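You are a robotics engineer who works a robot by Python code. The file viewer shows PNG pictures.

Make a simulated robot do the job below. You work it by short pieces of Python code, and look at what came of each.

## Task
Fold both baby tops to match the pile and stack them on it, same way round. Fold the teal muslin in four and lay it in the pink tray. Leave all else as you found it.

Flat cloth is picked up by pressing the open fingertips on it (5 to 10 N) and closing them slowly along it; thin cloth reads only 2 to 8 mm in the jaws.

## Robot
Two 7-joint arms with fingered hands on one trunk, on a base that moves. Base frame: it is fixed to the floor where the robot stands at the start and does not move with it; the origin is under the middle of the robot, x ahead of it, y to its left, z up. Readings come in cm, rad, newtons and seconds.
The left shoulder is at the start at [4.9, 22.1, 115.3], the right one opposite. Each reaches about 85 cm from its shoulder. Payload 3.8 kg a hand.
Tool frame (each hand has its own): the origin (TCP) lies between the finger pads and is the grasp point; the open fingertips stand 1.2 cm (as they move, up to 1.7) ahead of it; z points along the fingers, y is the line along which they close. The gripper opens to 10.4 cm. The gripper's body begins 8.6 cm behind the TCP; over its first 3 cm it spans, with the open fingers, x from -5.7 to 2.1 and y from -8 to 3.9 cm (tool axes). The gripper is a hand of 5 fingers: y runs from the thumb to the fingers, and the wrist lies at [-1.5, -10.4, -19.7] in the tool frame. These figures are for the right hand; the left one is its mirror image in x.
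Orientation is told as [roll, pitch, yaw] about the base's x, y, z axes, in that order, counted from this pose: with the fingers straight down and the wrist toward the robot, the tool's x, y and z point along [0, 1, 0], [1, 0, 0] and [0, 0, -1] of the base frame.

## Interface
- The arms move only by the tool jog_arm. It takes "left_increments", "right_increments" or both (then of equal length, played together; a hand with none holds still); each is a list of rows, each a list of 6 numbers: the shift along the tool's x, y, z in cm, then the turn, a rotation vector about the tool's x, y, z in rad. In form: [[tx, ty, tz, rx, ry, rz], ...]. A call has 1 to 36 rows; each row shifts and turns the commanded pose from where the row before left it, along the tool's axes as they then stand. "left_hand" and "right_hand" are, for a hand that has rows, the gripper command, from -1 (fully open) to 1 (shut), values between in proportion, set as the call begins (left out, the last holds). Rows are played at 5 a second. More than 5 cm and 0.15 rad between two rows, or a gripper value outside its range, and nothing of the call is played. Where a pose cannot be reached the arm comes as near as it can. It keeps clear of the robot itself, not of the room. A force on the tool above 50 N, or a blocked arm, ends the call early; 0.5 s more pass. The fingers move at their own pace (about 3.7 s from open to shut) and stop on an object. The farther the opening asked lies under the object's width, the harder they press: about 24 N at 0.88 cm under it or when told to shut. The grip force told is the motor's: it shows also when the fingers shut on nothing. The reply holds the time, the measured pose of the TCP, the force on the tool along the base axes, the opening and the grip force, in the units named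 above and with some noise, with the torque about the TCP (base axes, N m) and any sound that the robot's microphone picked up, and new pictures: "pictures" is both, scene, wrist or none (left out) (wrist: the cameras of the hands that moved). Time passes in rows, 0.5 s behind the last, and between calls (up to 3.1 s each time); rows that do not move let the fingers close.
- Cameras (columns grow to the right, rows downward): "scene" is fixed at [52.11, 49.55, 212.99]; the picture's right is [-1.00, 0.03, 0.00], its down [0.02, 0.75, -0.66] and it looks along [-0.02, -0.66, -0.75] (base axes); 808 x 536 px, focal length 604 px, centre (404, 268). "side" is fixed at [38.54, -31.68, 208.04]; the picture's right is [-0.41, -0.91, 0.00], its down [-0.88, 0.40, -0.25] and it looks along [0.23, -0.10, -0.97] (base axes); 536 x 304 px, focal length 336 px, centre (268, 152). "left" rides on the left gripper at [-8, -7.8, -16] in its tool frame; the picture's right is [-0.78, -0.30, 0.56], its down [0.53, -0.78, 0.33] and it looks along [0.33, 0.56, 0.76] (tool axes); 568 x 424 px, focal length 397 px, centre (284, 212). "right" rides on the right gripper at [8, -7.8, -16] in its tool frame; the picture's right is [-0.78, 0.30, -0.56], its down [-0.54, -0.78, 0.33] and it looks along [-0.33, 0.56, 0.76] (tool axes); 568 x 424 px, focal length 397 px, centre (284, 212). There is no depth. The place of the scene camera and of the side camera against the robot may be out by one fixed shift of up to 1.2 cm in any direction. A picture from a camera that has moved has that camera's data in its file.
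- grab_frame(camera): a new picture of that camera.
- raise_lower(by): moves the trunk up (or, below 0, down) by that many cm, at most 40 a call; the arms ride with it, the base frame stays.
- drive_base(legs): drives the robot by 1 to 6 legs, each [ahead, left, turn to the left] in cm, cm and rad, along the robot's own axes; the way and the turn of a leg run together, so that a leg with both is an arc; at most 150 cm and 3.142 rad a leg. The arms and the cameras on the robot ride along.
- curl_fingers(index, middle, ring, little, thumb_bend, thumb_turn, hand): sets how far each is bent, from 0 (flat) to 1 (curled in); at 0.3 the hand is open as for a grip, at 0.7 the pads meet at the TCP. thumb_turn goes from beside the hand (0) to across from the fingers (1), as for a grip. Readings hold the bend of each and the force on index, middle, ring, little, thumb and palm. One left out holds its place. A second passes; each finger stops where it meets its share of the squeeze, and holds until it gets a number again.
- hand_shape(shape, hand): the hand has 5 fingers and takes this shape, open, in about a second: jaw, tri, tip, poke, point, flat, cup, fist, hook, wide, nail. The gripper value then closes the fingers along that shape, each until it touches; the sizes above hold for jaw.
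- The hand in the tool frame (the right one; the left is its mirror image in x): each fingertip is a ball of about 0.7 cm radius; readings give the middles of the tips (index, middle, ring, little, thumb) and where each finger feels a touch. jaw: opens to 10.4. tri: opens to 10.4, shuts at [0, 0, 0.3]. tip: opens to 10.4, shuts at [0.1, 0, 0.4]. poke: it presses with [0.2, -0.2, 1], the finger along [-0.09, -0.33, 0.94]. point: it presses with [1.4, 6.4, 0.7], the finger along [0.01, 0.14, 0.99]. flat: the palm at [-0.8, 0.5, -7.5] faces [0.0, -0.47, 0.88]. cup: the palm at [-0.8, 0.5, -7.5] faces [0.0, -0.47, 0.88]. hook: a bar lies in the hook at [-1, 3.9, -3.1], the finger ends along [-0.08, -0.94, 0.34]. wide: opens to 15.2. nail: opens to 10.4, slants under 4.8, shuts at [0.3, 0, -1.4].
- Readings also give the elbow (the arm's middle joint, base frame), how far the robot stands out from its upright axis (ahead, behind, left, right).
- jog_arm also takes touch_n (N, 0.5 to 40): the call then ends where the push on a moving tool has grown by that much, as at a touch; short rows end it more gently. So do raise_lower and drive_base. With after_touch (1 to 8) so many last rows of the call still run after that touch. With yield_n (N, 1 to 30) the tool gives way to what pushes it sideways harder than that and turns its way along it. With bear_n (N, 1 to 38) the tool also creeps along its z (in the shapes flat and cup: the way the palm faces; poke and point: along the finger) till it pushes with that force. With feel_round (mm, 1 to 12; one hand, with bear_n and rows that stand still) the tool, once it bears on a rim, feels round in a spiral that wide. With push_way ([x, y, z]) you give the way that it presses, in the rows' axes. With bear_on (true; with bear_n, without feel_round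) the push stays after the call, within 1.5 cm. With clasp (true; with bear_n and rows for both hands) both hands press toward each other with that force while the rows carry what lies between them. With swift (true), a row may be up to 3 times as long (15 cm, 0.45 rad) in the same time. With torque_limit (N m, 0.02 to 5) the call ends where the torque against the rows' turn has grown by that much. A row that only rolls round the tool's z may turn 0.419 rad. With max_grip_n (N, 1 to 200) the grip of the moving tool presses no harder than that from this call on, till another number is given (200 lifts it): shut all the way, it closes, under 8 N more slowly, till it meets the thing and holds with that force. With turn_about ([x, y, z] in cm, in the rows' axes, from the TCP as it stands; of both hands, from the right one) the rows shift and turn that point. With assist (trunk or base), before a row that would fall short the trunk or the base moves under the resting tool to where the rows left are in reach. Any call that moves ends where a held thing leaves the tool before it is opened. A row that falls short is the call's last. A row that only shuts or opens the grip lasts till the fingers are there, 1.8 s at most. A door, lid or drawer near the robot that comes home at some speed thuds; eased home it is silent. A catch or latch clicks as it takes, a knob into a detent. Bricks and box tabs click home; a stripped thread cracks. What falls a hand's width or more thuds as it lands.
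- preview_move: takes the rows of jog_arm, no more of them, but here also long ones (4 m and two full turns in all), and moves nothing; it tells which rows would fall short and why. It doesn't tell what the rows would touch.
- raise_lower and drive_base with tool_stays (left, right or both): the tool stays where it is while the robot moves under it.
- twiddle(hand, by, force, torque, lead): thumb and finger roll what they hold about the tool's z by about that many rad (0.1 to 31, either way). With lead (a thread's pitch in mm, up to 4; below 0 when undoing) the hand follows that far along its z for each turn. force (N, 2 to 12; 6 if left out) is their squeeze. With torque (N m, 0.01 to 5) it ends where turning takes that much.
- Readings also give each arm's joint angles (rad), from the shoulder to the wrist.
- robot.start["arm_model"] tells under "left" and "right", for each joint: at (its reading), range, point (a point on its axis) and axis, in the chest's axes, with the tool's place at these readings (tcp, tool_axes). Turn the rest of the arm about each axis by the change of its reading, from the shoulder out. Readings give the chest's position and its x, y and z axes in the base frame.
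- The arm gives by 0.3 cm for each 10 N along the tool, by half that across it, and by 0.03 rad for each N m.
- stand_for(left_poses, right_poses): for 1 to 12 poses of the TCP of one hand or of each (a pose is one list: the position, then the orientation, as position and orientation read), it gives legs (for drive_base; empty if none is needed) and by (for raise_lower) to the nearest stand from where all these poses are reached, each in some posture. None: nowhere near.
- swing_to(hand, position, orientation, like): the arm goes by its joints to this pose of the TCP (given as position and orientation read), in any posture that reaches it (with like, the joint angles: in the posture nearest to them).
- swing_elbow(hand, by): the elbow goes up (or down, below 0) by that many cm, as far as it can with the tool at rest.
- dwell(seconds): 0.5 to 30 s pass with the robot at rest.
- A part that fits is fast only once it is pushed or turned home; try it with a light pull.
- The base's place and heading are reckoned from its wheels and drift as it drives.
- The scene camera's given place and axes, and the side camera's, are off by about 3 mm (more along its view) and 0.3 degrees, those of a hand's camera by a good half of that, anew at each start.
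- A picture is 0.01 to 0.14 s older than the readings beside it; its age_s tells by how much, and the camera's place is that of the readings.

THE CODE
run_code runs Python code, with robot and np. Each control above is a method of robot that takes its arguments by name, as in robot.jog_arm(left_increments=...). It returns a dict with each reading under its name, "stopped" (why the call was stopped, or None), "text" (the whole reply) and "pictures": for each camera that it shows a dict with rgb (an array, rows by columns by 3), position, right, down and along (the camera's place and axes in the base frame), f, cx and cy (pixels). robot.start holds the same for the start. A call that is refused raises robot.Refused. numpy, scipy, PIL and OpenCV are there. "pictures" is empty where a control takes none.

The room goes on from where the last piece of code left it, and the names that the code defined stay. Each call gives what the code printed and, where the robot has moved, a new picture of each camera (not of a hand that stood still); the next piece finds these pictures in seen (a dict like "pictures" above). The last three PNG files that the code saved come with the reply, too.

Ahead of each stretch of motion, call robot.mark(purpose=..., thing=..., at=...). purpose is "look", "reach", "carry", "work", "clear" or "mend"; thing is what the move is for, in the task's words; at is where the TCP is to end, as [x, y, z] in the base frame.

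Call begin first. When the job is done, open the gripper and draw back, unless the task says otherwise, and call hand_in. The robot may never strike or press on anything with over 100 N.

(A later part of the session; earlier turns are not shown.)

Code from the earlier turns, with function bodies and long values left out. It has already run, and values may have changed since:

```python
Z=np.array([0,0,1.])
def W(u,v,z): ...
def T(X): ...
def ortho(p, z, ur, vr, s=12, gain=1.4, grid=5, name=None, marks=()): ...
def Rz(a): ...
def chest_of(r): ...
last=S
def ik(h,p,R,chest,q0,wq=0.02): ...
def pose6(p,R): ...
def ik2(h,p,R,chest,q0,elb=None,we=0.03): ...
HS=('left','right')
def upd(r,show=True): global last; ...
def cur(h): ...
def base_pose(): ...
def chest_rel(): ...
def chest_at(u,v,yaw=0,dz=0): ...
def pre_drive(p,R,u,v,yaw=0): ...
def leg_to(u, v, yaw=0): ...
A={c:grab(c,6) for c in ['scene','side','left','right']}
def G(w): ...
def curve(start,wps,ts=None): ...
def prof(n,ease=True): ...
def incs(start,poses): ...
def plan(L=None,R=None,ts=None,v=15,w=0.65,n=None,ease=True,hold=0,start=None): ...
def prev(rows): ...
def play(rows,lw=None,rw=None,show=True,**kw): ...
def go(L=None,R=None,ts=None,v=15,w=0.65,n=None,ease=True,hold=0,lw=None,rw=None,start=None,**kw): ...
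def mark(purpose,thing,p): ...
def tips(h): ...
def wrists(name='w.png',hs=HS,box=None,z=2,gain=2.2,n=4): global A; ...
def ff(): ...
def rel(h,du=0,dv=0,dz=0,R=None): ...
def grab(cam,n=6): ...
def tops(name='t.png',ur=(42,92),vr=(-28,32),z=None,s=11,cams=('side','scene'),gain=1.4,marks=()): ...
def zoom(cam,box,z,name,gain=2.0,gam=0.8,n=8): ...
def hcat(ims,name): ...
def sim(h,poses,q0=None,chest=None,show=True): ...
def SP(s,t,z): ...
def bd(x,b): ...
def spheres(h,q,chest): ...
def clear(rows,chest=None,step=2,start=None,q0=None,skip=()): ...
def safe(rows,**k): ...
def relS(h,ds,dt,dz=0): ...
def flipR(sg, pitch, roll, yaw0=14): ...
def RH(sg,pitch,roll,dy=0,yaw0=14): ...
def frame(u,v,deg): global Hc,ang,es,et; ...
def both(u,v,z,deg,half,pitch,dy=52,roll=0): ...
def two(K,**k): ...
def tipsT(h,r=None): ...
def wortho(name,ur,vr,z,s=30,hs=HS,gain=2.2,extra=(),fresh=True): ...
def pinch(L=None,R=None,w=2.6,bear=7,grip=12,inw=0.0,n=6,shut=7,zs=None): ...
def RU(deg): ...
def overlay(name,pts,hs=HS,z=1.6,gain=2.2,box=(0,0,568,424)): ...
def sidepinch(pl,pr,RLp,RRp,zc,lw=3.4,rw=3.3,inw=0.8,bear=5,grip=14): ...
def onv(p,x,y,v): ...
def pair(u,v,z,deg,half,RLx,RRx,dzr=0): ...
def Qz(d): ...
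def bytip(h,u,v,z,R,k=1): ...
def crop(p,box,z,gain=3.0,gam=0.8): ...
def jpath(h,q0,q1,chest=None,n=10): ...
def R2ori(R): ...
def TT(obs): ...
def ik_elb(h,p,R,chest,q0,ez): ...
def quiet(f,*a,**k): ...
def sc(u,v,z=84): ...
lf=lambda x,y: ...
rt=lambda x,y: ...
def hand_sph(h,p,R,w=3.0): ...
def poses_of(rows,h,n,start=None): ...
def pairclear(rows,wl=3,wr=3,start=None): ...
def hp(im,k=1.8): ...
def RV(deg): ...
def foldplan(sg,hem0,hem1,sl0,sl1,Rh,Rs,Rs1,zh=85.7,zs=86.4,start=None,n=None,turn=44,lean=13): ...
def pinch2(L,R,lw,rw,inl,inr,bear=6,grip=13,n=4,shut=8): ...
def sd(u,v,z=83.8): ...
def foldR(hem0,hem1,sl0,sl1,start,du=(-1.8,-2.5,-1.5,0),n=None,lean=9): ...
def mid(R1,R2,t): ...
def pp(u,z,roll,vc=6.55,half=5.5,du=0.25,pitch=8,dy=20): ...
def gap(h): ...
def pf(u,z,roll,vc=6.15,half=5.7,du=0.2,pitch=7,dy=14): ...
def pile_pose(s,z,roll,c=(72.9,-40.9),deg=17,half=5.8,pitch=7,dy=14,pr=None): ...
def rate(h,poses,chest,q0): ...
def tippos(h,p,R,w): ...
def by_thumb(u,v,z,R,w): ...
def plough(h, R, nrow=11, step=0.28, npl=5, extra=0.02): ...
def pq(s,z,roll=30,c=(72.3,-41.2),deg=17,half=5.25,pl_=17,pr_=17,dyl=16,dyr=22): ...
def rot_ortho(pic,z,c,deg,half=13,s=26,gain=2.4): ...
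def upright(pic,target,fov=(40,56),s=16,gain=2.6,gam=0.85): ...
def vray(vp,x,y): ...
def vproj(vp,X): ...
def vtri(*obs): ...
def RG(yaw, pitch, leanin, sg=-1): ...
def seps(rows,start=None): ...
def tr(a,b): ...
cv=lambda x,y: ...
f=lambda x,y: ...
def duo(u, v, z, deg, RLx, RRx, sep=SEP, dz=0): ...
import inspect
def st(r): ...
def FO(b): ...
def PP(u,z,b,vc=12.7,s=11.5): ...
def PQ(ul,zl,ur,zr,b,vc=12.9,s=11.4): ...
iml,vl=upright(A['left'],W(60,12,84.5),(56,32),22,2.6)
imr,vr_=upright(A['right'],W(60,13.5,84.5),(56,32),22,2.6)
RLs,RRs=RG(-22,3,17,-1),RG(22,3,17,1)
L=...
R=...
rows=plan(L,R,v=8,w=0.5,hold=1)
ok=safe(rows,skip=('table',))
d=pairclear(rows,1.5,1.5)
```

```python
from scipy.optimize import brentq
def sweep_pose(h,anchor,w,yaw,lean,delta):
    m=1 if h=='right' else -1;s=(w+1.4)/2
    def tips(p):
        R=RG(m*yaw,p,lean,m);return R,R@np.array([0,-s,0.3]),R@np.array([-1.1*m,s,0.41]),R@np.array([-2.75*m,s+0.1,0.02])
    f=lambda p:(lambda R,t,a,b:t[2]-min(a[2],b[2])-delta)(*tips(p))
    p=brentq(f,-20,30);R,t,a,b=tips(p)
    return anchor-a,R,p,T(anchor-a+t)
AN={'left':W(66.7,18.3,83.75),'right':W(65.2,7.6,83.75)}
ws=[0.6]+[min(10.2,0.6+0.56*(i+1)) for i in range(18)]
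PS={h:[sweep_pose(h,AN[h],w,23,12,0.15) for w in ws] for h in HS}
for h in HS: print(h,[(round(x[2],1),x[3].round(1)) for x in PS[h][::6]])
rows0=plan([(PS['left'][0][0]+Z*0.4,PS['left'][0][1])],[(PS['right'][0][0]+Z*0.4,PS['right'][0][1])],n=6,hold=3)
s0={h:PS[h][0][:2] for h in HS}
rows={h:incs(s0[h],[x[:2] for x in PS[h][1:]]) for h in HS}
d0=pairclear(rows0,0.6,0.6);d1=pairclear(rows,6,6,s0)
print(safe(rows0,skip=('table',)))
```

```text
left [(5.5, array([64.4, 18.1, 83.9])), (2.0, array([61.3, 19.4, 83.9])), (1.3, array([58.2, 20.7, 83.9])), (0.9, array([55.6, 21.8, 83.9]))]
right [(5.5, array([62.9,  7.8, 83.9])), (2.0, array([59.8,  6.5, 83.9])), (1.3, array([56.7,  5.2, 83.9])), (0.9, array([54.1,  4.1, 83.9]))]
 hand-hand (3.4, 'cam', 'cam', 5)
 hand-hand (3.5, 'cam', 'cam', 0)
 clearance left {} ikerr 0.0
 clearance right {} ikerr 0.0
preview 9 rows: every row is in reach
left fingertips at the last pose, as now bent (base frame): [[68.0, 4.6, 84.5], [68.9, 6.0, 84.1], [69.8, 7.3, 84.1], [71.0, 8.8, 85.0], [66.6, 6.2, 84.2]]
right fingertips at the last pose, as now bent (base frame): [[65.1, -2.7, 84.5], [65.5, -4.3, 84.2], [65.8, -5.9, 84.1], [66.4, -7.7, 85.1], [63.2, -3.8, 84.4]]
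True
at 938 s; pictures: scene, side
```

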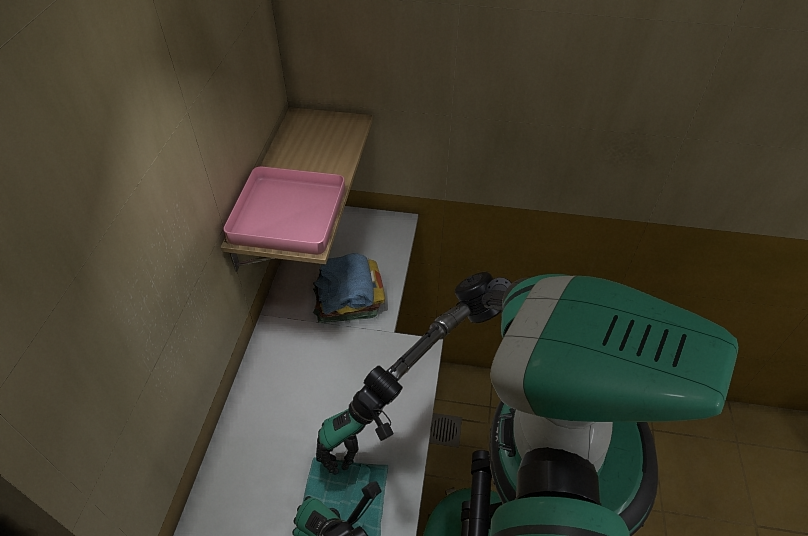

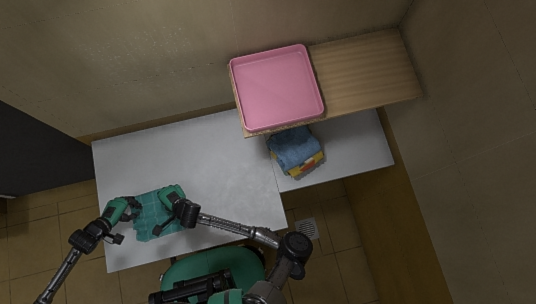

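```python
AN={'left':W(66.7,18.2,83.75),'right':W(65.2,7.8,83.75)}
PS={h:[sweep_pose(h,AN[h],w,22-6*i/18,13+4*i/18,0.15) for i,w in enumerate(ws)] for h in HS}
for h in HS: print(h,[(round(x[2],1),x[3].round(1)) for x in PS[h][::6]])
rows0=plan([(PS['left'][0][0]+Z*0.3,PS['left'][0][1])],[(PS['right'][0][0]+Z*0.3,PS['right'][0][1])],n=6,hold=3)
s0={h:PS[h][0][:2] for h in HS}
rows={h:incs(s0[h],[x[:2] for x in PS[h][1:]])+[[0.]*6] for h in HS}
if min(pairclear(rows0,0.6,0.6),pairclear(rows,6,6,s0))>2:
    mark('work','teal muslin',PS['right'][-1][0])
    r=play(rows0,bear_n=4)
    print(tipsT('left'),tipsT('right'))
    if not r['stopped']:
        play(rows,lw=10.2,rw=10.2,bear_n=4)
        print(tipsT('left'),tipsT('right'))
    wrists('m52.png',z=1.5,box=(0,0,568,424))
    tops('m53.png',ur=(44,78),vr=(-4,28),z=83.8,s=18)
```

```text
left [(6.0, array([64.4, 17.9, 83.9])), (2.8, array([61.3, 19. , 83.9])), (2.2, array([58.1, 19.8, 83.8])), (2.0, array([55.2, 20.3, 83.8]))]
right [(6.0, array([62.9,  8.1, 83.9])), (2.8, array([59.8,  7. , 83.9])), (2.2, array([56.6,  6.2, 83.8])), (2.0, array([53.7,  5.7, 83.8]))]
 hand-hand (3.4, 'cam', 'cam', 8)
 hand-hand (3.4, 'cam', 'cam', 0)
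t 940.2 stopped None
   L uvz [65.25 17.44 84.12] F [-0.8, 0.1, 5.4] w 0.62 g 0.1 q [ 0.27  0.76 -0.7   2.02  0.54 -0.87  0.57] elb [ 32.  50. 102.]
   R uvz [63.84  8.62 84.1 ] F [-0.8, 0.3, 5.0] w 0.65 g 0.1 q [ 0.5   0.65 -1.03  2.    0.32 -0.94  0.87] elb [ 37. -29. 102.]
[array([65.96, 16.52, 83.97]), array([66.6 , 17.99, 83.61]), array([67.19, 19.63, 83.57]), array([68.05, 21.24, 84.49]), array([64.22, 17.79, 83.65])] [array([64.57,  9.64, 83.93]), array([65.13,  7.99, 83.59]), array([65.87,  6.5 , 83.62]), array([66.38,  4.9 , 84.53]), array([62.94,  8.33, 83.81])]
t 944.6 stopped None
   L uvz [60.91 18.66 83.99] F [1.0, -0.1, 3.9] w 9.08 g 0.1 q [ 0.13  0.83 -0.63  2.15  0.52 -0.9   0.71] elb [ 29.  52. 103.]
   R uvz [59.36  7.38 83.98] F [-0.2, -0.3, 5.8] w 9.55 g 0.1 q [ 0.38  0.73 -0.99  2.13  0.29 -1.    1.  ] elb [ 34. -31. 102.]
[array([66.39, 16.52, 84.04]), array([66.71, 18.02, 83.43]), array([67.29, 19.68, 83.33]), array([67.77, 21.76, 84.78]), array([55.68, 19.95, 83.64])] [array([64.66,  9.57, 84.15]), array([65.34,  8.  , 83.51]), array([65.77,  6.36, 83.41]), array([65.85,  4.4 , 84.65]), array([53.64,  5.82, 83.63])]
at 947 s; pictures: scene, right, left, side, m52.png, m53.png
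```

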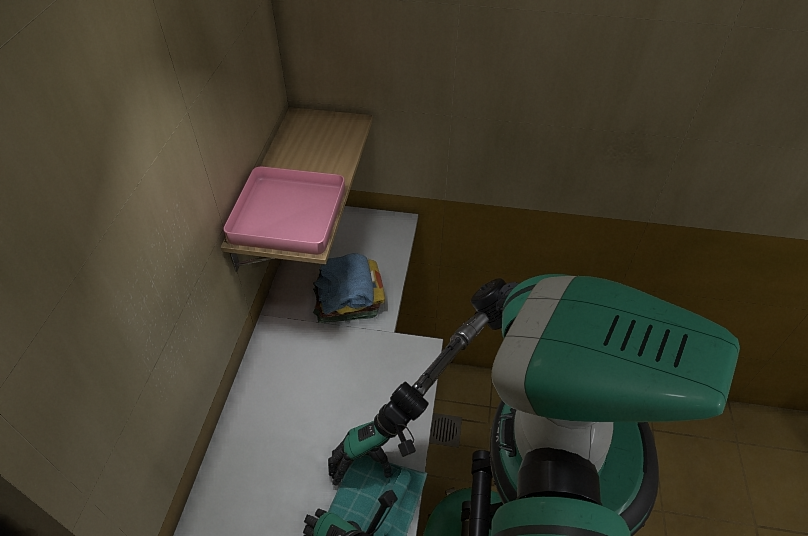

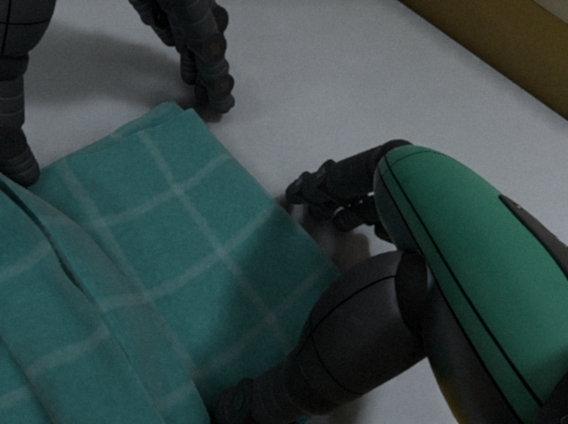

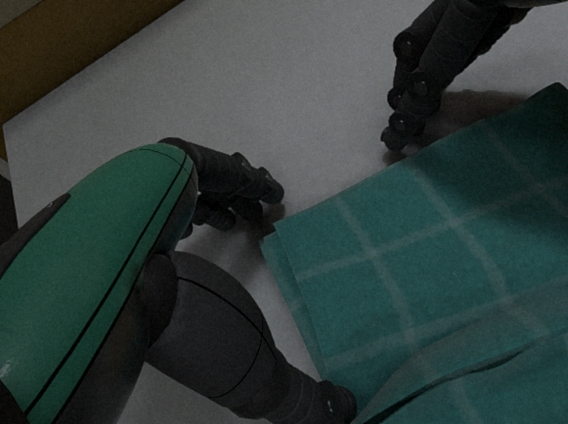

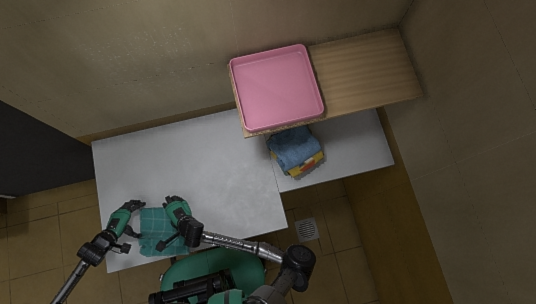

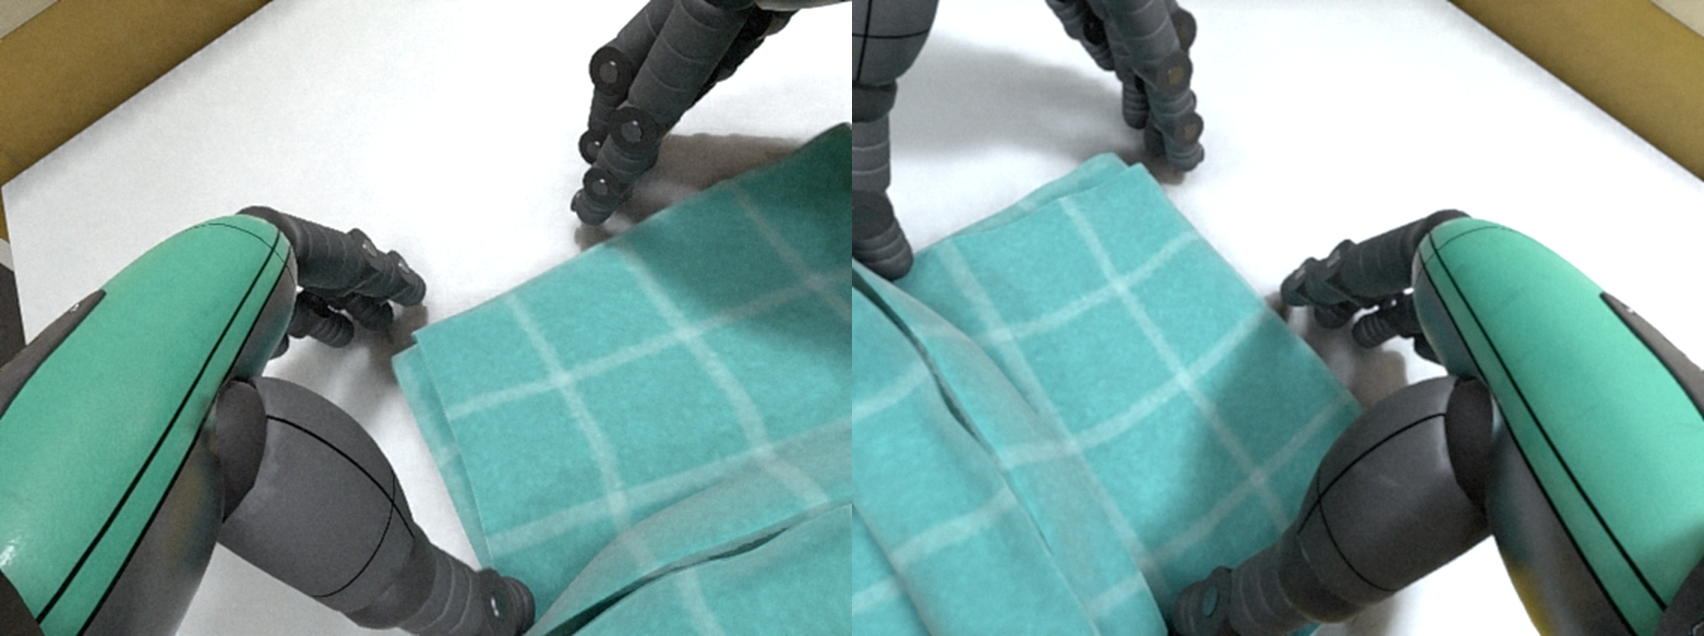

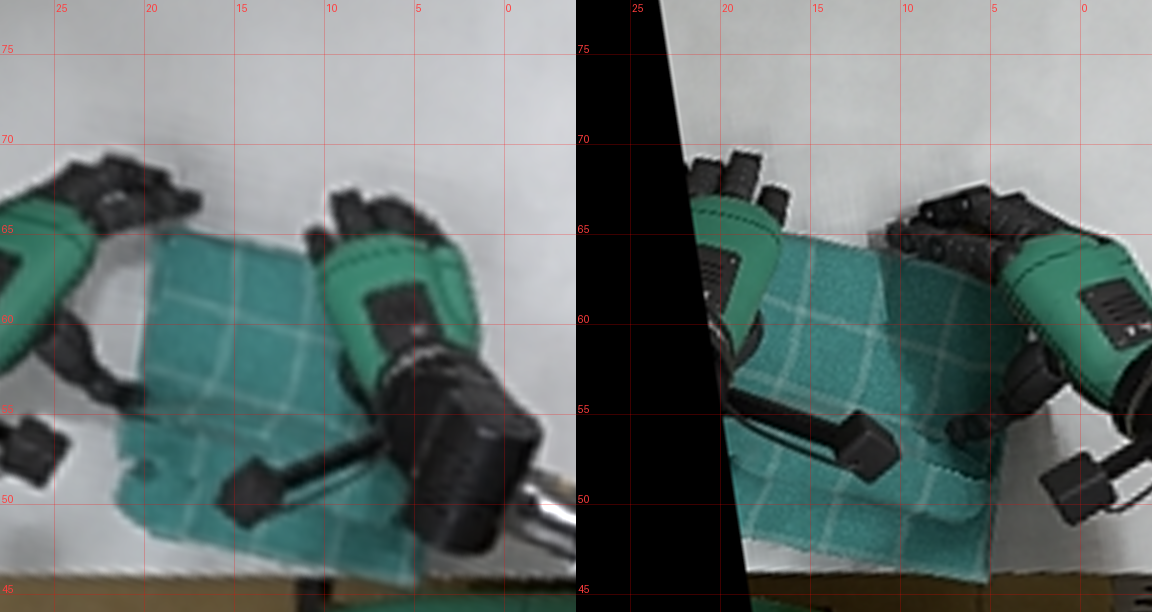

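```python
upd(robot.dwell(seconds=0.5))
print(tipsT('left'),tipsT('right'),last['left_finger forces'],last['right_finger forces'])
for h in HS: A[h]=grab(h,8)
wortho('m54.png',(44,70),(-2,26),84.0,24,HS,2.4)
A['scene']=grab('scene',8);A['side']=grab('side',8)
hcat([crop(A['scene'],(300,436,450,536),6,1.8,0.8),crop(A['side'],(115,190,205,270),7.5,1.6,0.8)],'m55.png')
```

```text
t 949.3 stopped None
   L uvz [60.87 18.66 83.96] F [0.0, 0.1, 4.0] w 9.02 g 0.1 q [ 0.13  0.83 -0.63  2.15  0.52 -0.9   0.71] elb [ 29.  52. 103.]
   R uvz [59.27  7.43 84.  ] F [-0.4, -0.2, 5.9] w 9.36 g 0.1 q [ 0.38  0.73 -0.99  2.13  0.29 -1.    1.  ] elb [ 34. -31. 102.]
[array([66.35, 16.53, 84.02]), array([66.75, 18.05, 83.59]), array([67.25, 19.68, 83.3 ]), array([67.73, 21.77, 84.75]), array([55.56, 20.04, 83.63])] [array([64.56,  9.64, 84.16]), array([65.17,  8.17, 83.58]), array([65.68,  6.56, 83.41]), array([65.77,  4.47, 84.66]), array([53.84,  6.07, 83.62])] [0.1, 0.1, 2.7, 0.0, 0.0, 0.0] [0.0, 2.8, 0.1, 0.0, 0.0, 0.1]
at 953 s; pictures: scene, side, m54.png, m55.png
```

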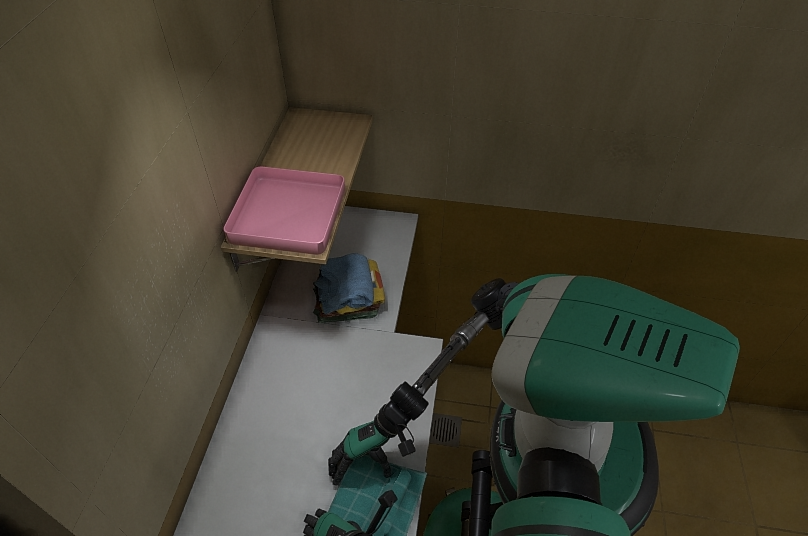

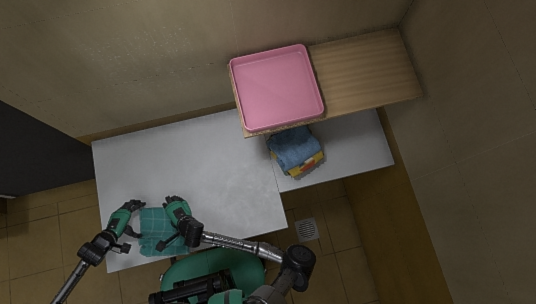

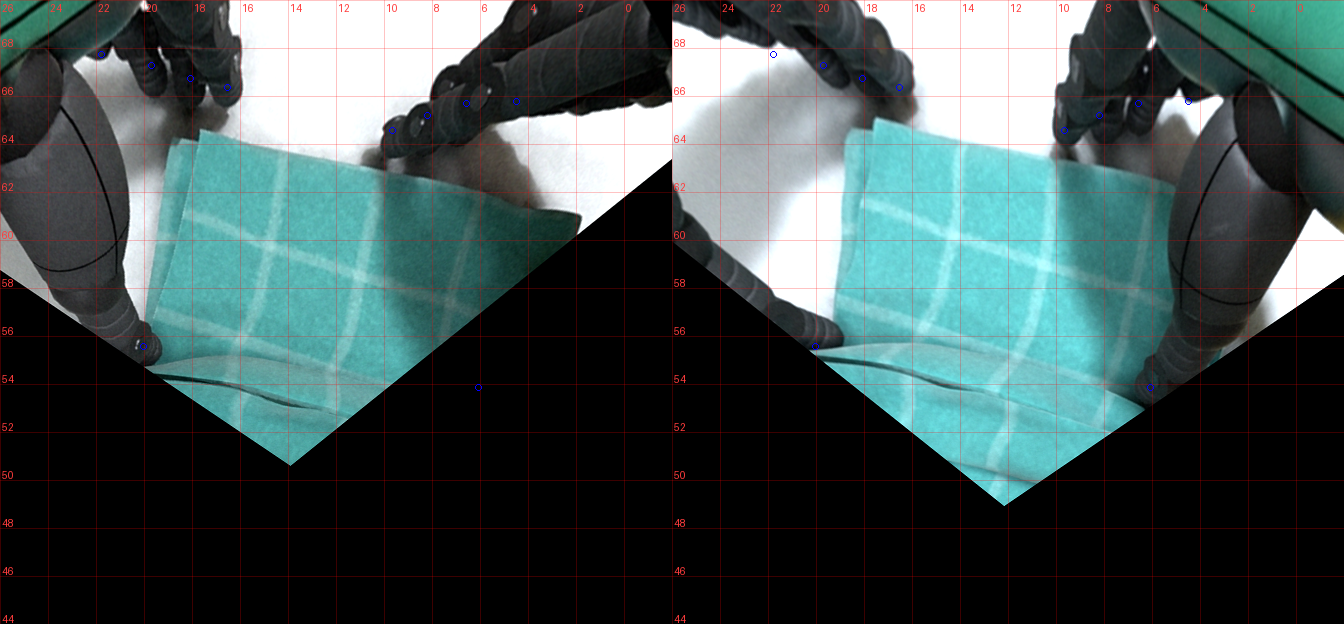

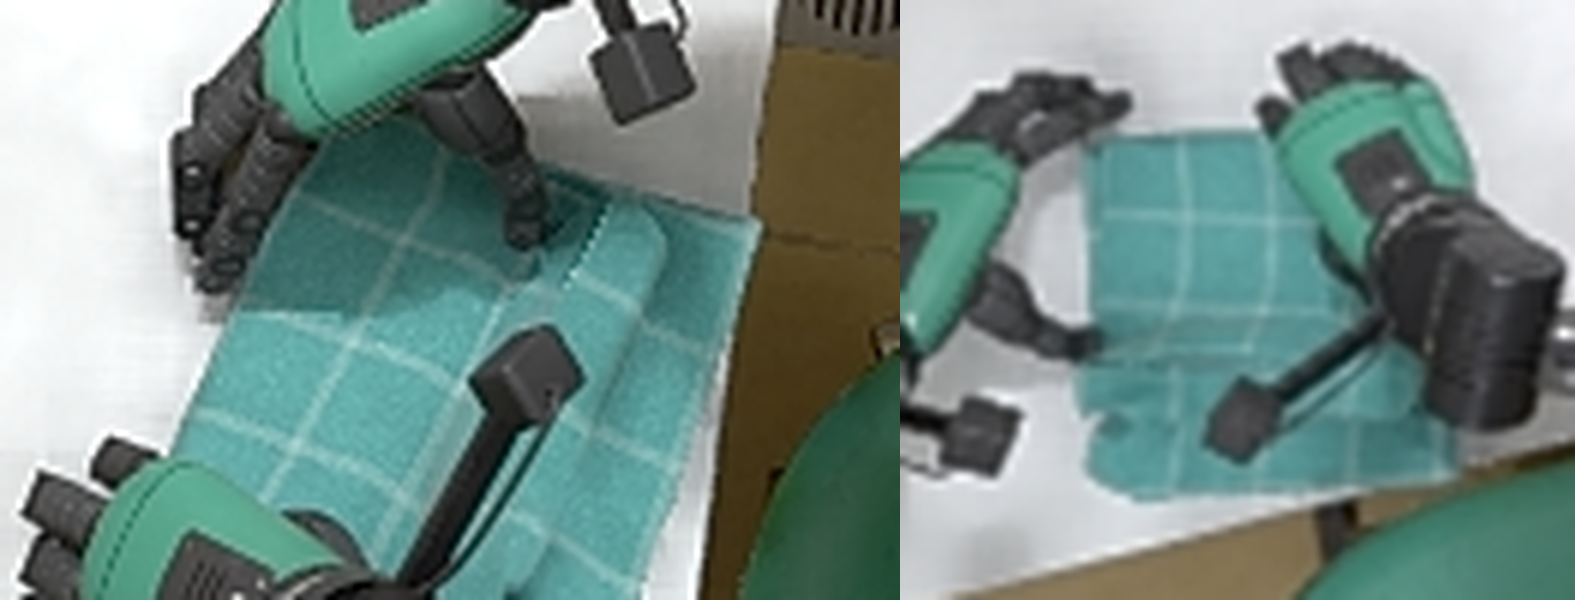

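```python
def thumb_tool(h):
    p,R=cur(h);return R.T@(np.array(last[h+'_fingertips'][4])-p)
tl,tr=thumb_tool('left'),thumb_tool('right');print(tl,tr)
def at_thumb(t,X,R): return (X-R@t,R)
XR=np.array(last['right_fingertips'][4])-Z*0.17
RRa=RG(18,11,25,1);RLa=RG(-18,11,20,-1)
L=[at_thumb(tl,W(56.2,19.2,85.2),mid(cur('left')[1],RLa,0.5)),at_thumb(tl,W(57.0,16.9,85.0),RLa),at_thumb(tl,W(56.6,16.8,84.1),RLa)]
R=[at_thumb(tr,XR,mid(cur('right')[1],RRa,k)) for k in (0.4,0.8,1)]
rows1=plan(L,R,v=5,w=0.3)
s1={'left':L[-1],'right':R[-1]}
rows2=plan([at_thumb(tl,W(52.5,17.4,84.1),RLa),at_thumb(tl,W(49.2,18.0,84.15),RLa)],None,v=5,start=s1,hold=1)
rows2['right']=[[0.]*6]*len(rows2['left'])
rows={h:rows1[h]+rows2[h] for h in HS}
ok=safe(rows,skip=('table',));d=pairclear(rows,9,9.4)
print(len(rows['left']))
```

```text
[-13.51 -54.22  89.84] [-20.55 -62.82  78.79]
 clearance left {'wall': (np.float64(2.0), 'knuck', 30)} ikerr 28.6
 clearance right {} ikerr 0.0
preview 212 rows: left hand would fall short: row 5, 6, 7, 8, 9, 10, 11, 12, 13, 14, 15, 16, 17, 18, 19, 20, 21, 22, 23, 24, 25, 26, 27, 28, 29, 30, 31, 32, 33, 34, 35, 36 (row 5: the arm is stretched; short by 6.0 cm and 0.0 rad; no clear posture reaches the last pose from here; it does with the base 42.4 cm ahead and 42.4 to the left and the trunk moved by 15.0; with assist the robot looks for a place from which the rows are in reach)
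left fingertips at the last pose, as now bent (base frame): [[110.6, 29.5, 172.7], [111.4, 30.9, 172.1], [112.2, 32.3, 171.9], [112.7, 34.5, 173.0], [100.7, 34.5, 170.7]]
right fingertips at the last pose, as now bent (base frame): [[54.6, -17.5, 90.3], [54.9, -19.0, 89.5], [55.1, -20.7, 89.2], [54.7, -22.9, 90.1], [43.6, -18.6, 88.3]]
 hand-hand (5.3, 'cam', 'cam', 0)
212
at 955 s; pictures: scene, side
```

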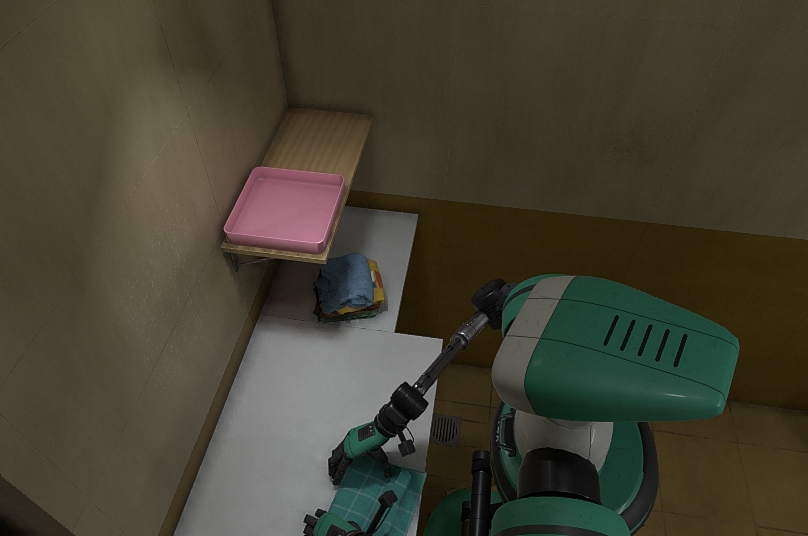

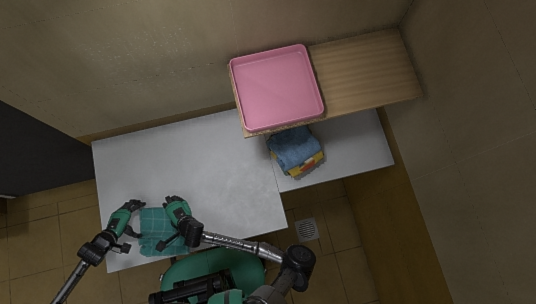

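```python
tl,tr=np.array(last['left_fingertips'][4]),np.array(last['right_fingertips'][4]);print(tl,tr)
XR=cur('right')[0]+cur('right')[1]@tr
o=0.22
L=[at_thumb(tl,W(56.2,19.2,85.2+o),mid(cur('left')[1],RLa,0.5)),at_thumb(tl,W(57.0,16.9,85.0+o),RLa),at_thumb(tl,W(56.6,16.8,84.1+o),RLa)]
R=[at_thumb(tr,XR,mid(cur('right')[1],RRa,k)) for k in (0.4,0.8,1)]
rows1=plan(L,R,v=5,w=0.3)
s1={'left':L[-1],'right':R[-1]}
rows2=plan([at_thumb(tl,W(52.5,17.4,84.1+o),RLa),at_thumb(tl,W(49.2,18.0,84.15+o),RLa)],None,v=5,start=s1,hold=1)
rows2['right']=[[0.]*6]*len(rows2['left'])
rows={h:rows1[h]+rows2[h] for h in HS}
ok=safe(rows,skip=('table',));d=pairclear(rows,9,9.4)
print(len(rows['left']),ok,d,T(L[-1][0]),T(R[-1][0]))
```

```text
[-0.05 -5.49  0.16] [ 0.09 -5.61  0.19]
 clearance left {} ikerr 0.0
 clearance right {} ikerr 0.0
preview 26 rows: every row is in reach
left fingertips at the last pose, as now bent (base frame): [[61.5, 3.6, 86.2], [62.3, 5.0, 85.5], [63.0, 6.5, 85.3], [63.6, 8.6, 86.5], [51.6, 8.7, 84.1]]
right fingertips at the last pose, as now bent (base frame): [[65.2, -2.8, 85.3], [65.5, -4.2, 84.5], [65.7, -5.9, 84.2], [65.3, -8.1, 85.1], [54.2, -3.9, 83.3]]
 hand-hand (3.3, 'tip', 'tip', 15)
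26 True 3.3 [61.84 15.58 85.43] [59.23  7.18 84.72]
at 958 s; pictures: scene, side
```

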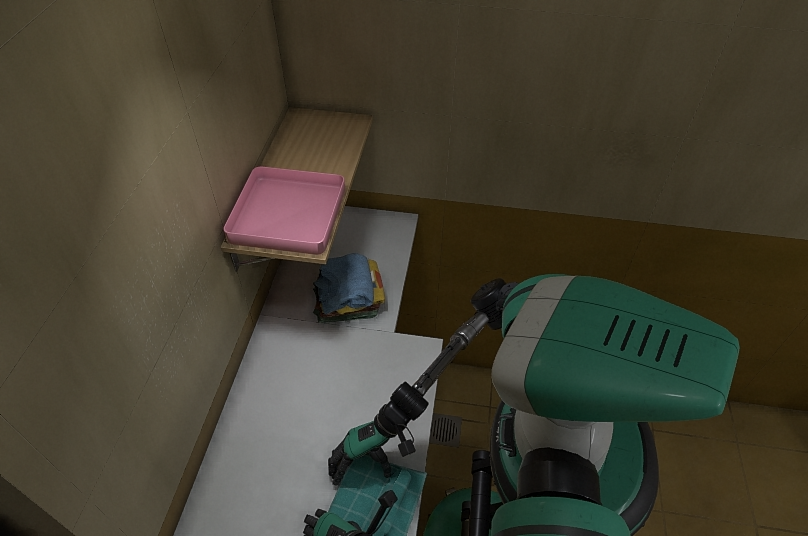

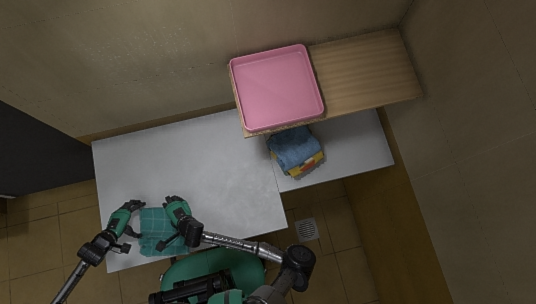

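```python
mark('mend','teal muslin',at_thumb(tl,W(49.2,18.0,84.15),RLa)[0])
r=play(rows1)
print(tipsT('left')[4],tipsT('right')[4],last['right_finger forces'])
if not r['stopped'] and last['right_wrist_force'][2]>2 and last['left_wrist_force'][2]<2:
    play({'left':rows2['left']})
    print(tipsT('left')[4])
A['scene']=grab('scene',8);A['side']=grab('side',8)
hcat([crop(A['scene'],(300,436,450,536),6,1.8,0.8),crop(A['side'],(115,190,205,270),7.5,1.6,0.8)],'m56.png')
wrists('m57.png',z=1.5,box=(0,0,568,424))
```

```text
t 960.7 stopped None
   L uvz [61.8  15.55 85.23] F [0.1, 0.2, 0.6] w 9.92 g 0.1 q [ 0.06  0.76 -0.62  2.16  0.37 -0.78  0.76] elb [ 27.  50. 101.]
   R uvz [59.3   7.07 84.63] F [-0.5, -0.8, 4.7] w 9.36 g 0.0 q [ 0.25  0.81 -0.92  2.16  0.21 -0.74  1.1 ] elb [ 30. -33. 102.]
[56.16 16.95 83.99] [53.93  5.95 83.6 ] [0.0, 0.0, 0.1, 0.0, 2.8, 0.0]
t 964.3 stopped None
   L uvz [54.45 16.68 85.25] F [0.1, -0.2, 0.3] w 9.89 g 0.1 q [-0.23  0.87 -0.52  2.36  0.2  -0.73  0.86] elb [ 21.  52. 104.]
   R uvz [59.24  7.09 84.63] F [-1.6, -0.5, 5.2] w 9.39 g 0.0 q [ 0.25  0.81 -0.92  2.16  0.21 -0.74  1.1 ] elb [ 30. -33. 102.]
[48.81 18.07 84.01]
at 967 s; pictures: scene, right, left, side, m56.png, m57.png
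```

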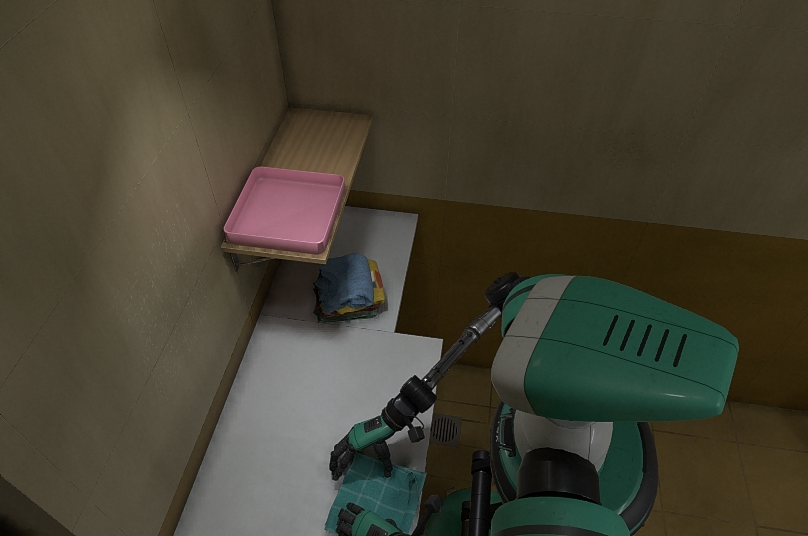

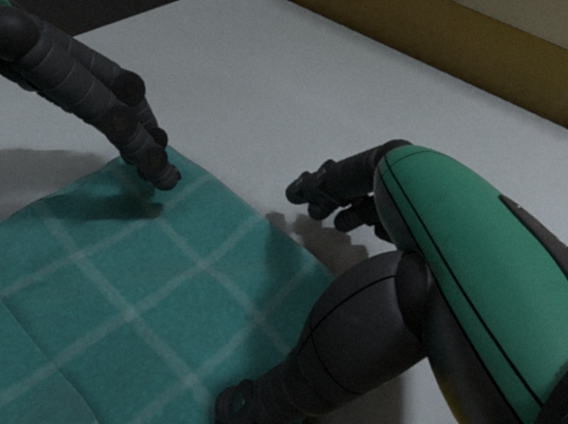

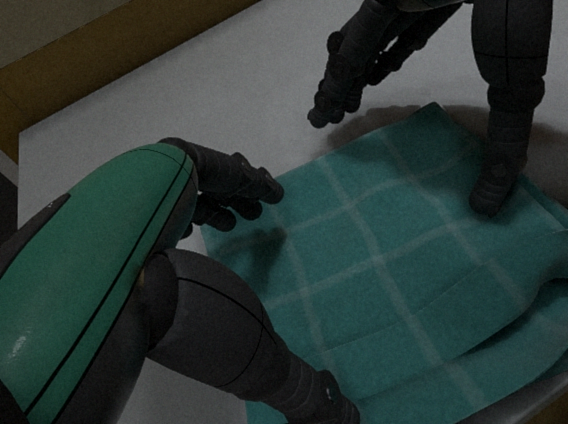

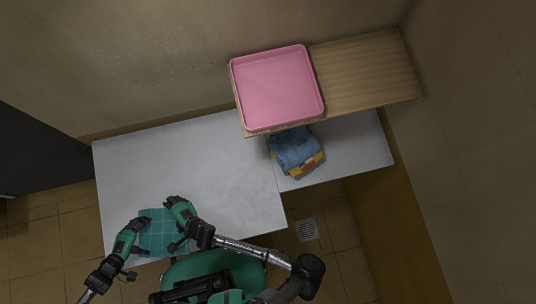

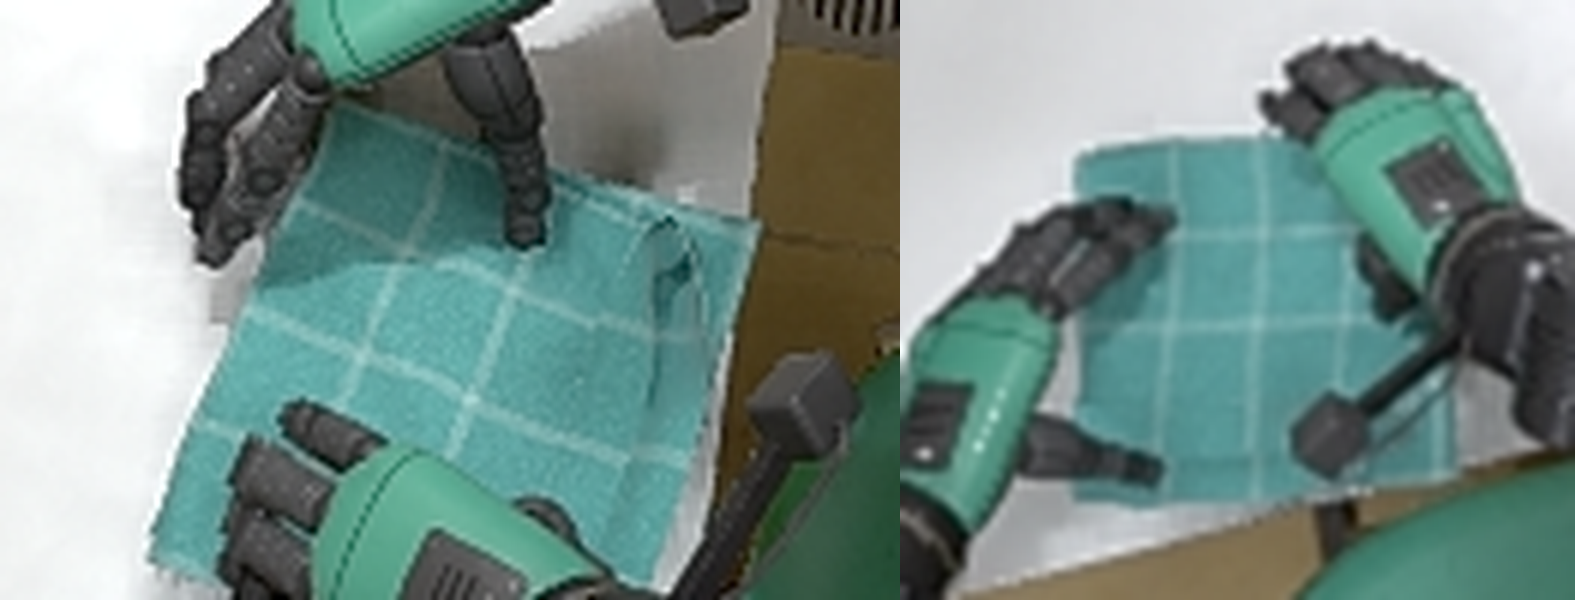

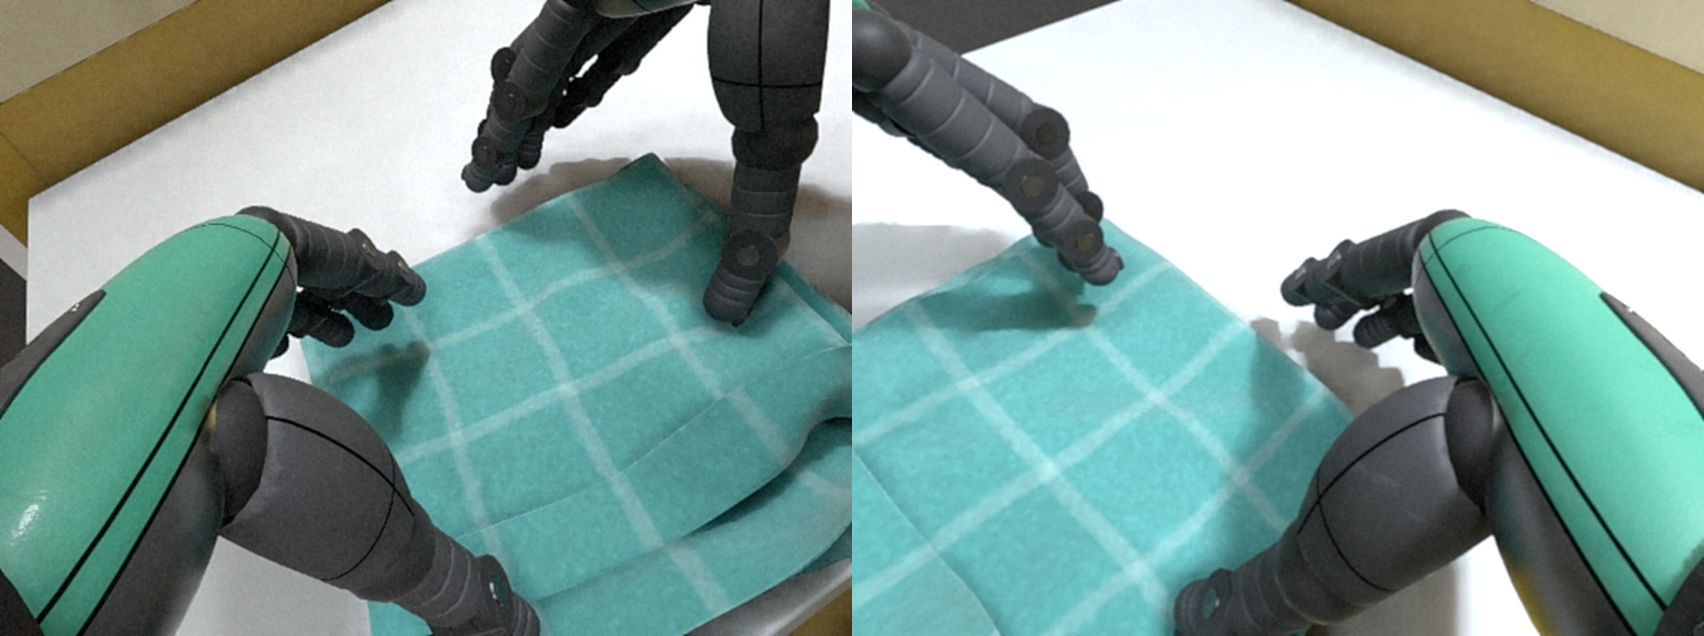

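```python
for h in HS: A[h]=grab(h,8)
o1=ortho(A['left'],83.9,(42,68),(-2,26),30,2.6);o1.save('m58.png')
iml,vl=upright(A['left'],W(52,11,84),(60,40),20,2.8);iml.save('m59.png')
tops('m60.png',ur=(42,70),vr=(-2,26),z=83.9,s=24)
```

```text
at 972 s; pictures: m58.png, m59.png, m60.png
```

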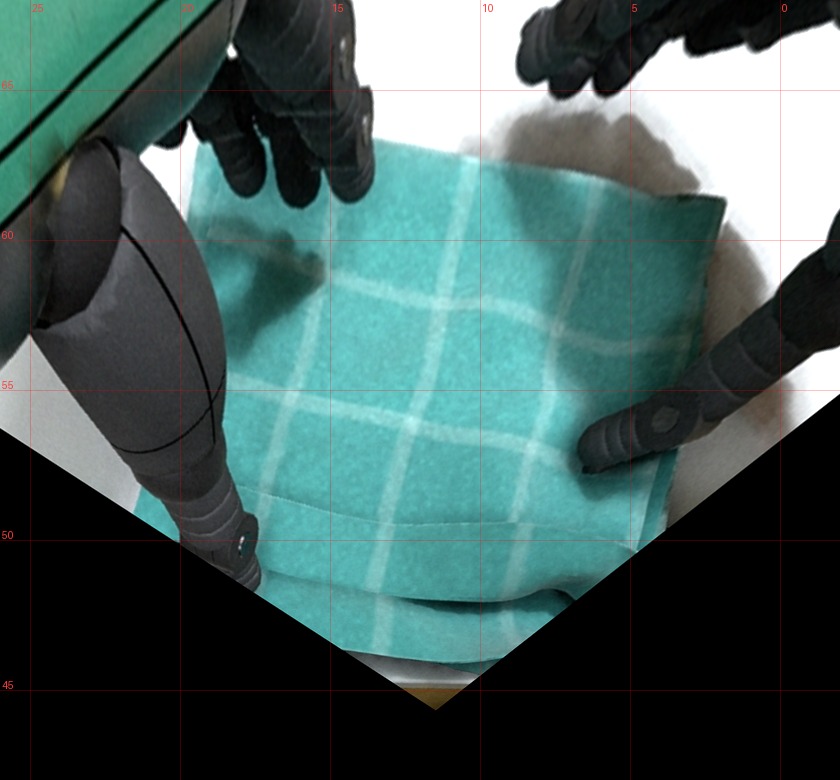

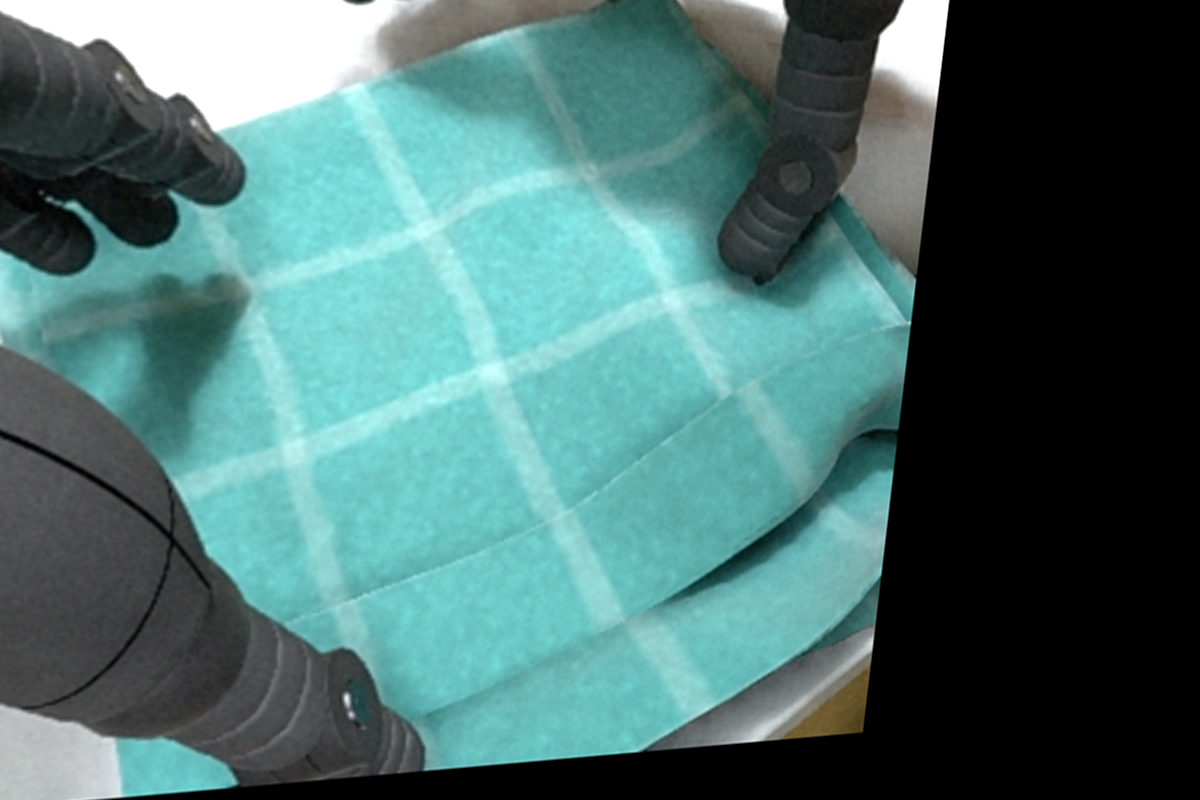

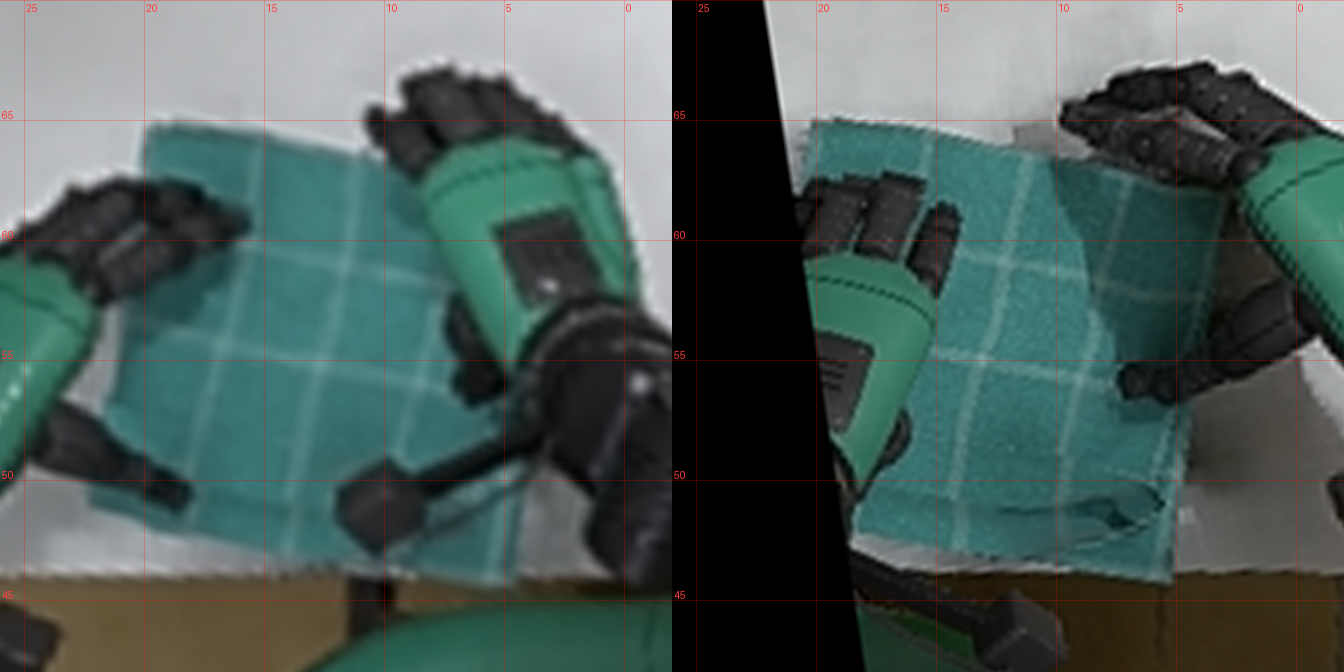

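```python
tl2=np.array([0,-2.2,0.3]);RLa2=RG(-20,10,14,-1)
print(T(cur('left')[0]))
L=[(cur('left')[0]+W(0.3,-0.2,1.6),mid(cur('left')[1],RLa2,0.2)),at_thumb(tl2,W(52.6,15.6,86.2),mid(cur('left')[1],RLa2,0.7)),at_thumb(tl2,W(53.0,14.8,85.0),RLa2),at_thumb(tl2,W(52.6,14.8,83.82),RLa2)]
rows1=plan(L,None,n=14,hold=1)
rows2=plan([at_thumb(tl2,W(49.8,15.3,83.87),RLa2),at_thumb(tl2,W(47.3,15.8,83.85),RLa2)],None,v=4,start={'left':L[-1]},hold=1)
rows={'left':rows1['left']+rows2['left']};rows['right']=[[0.]*6]*len(rows['left'])
ok=safe({'left':rows['left']},skip=('table',));d=pairclear(rows,6,9.4)
if ok and d>2:
    mark('mend','teal muslin',at_thumb(tl2,W(47.3,15.8,83.85),RLa2)[0])
    r=play(rows1,lw=3.0)
    print(tipsT('left')[4],last['left_fingertips'][4])
    wrists('m61.png',z=1.5,box=(0,0,568,424))
```

```text
[54.45 16.68 85.25]
 clearance left {} ikerr 0.0
preview 27 rows: every row is in reach
left fingertips at the last pose, as now bent (base frame): [[56.0, 2.8, 85.4], [56.9, 4.2, 84.8], [57.7, 5.7, 84.9], [58.3, 7.7, 86.2], [46.2, 8.8, 83.3]]
 hand-hand (5.3, 'tip', 'tip', 9)
t 977.1 stopped None
   L uvz [54.66 14.29 84.48] F [0.6, 0.0, 1.6] w 3.07 g 0.2 q [-0.13  0.75 -0.65  2.33  0.09 -0.88  0.78] elb [ 23.  50. 101.]
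   R uvz [59.25  7.11 84.59] F [-1.4, 0.2, 4.1] w 9.18 g 0.1 q [ 0.24  0.81 -0.92  2.16  0.21 -0.74  1.1 ] elb [ 30. -33. 102.]
[52.63 14.88 83.82] [0.02, -2.19, 0.3]
at 978 s; pictures: scene, left, side, m61.png
```

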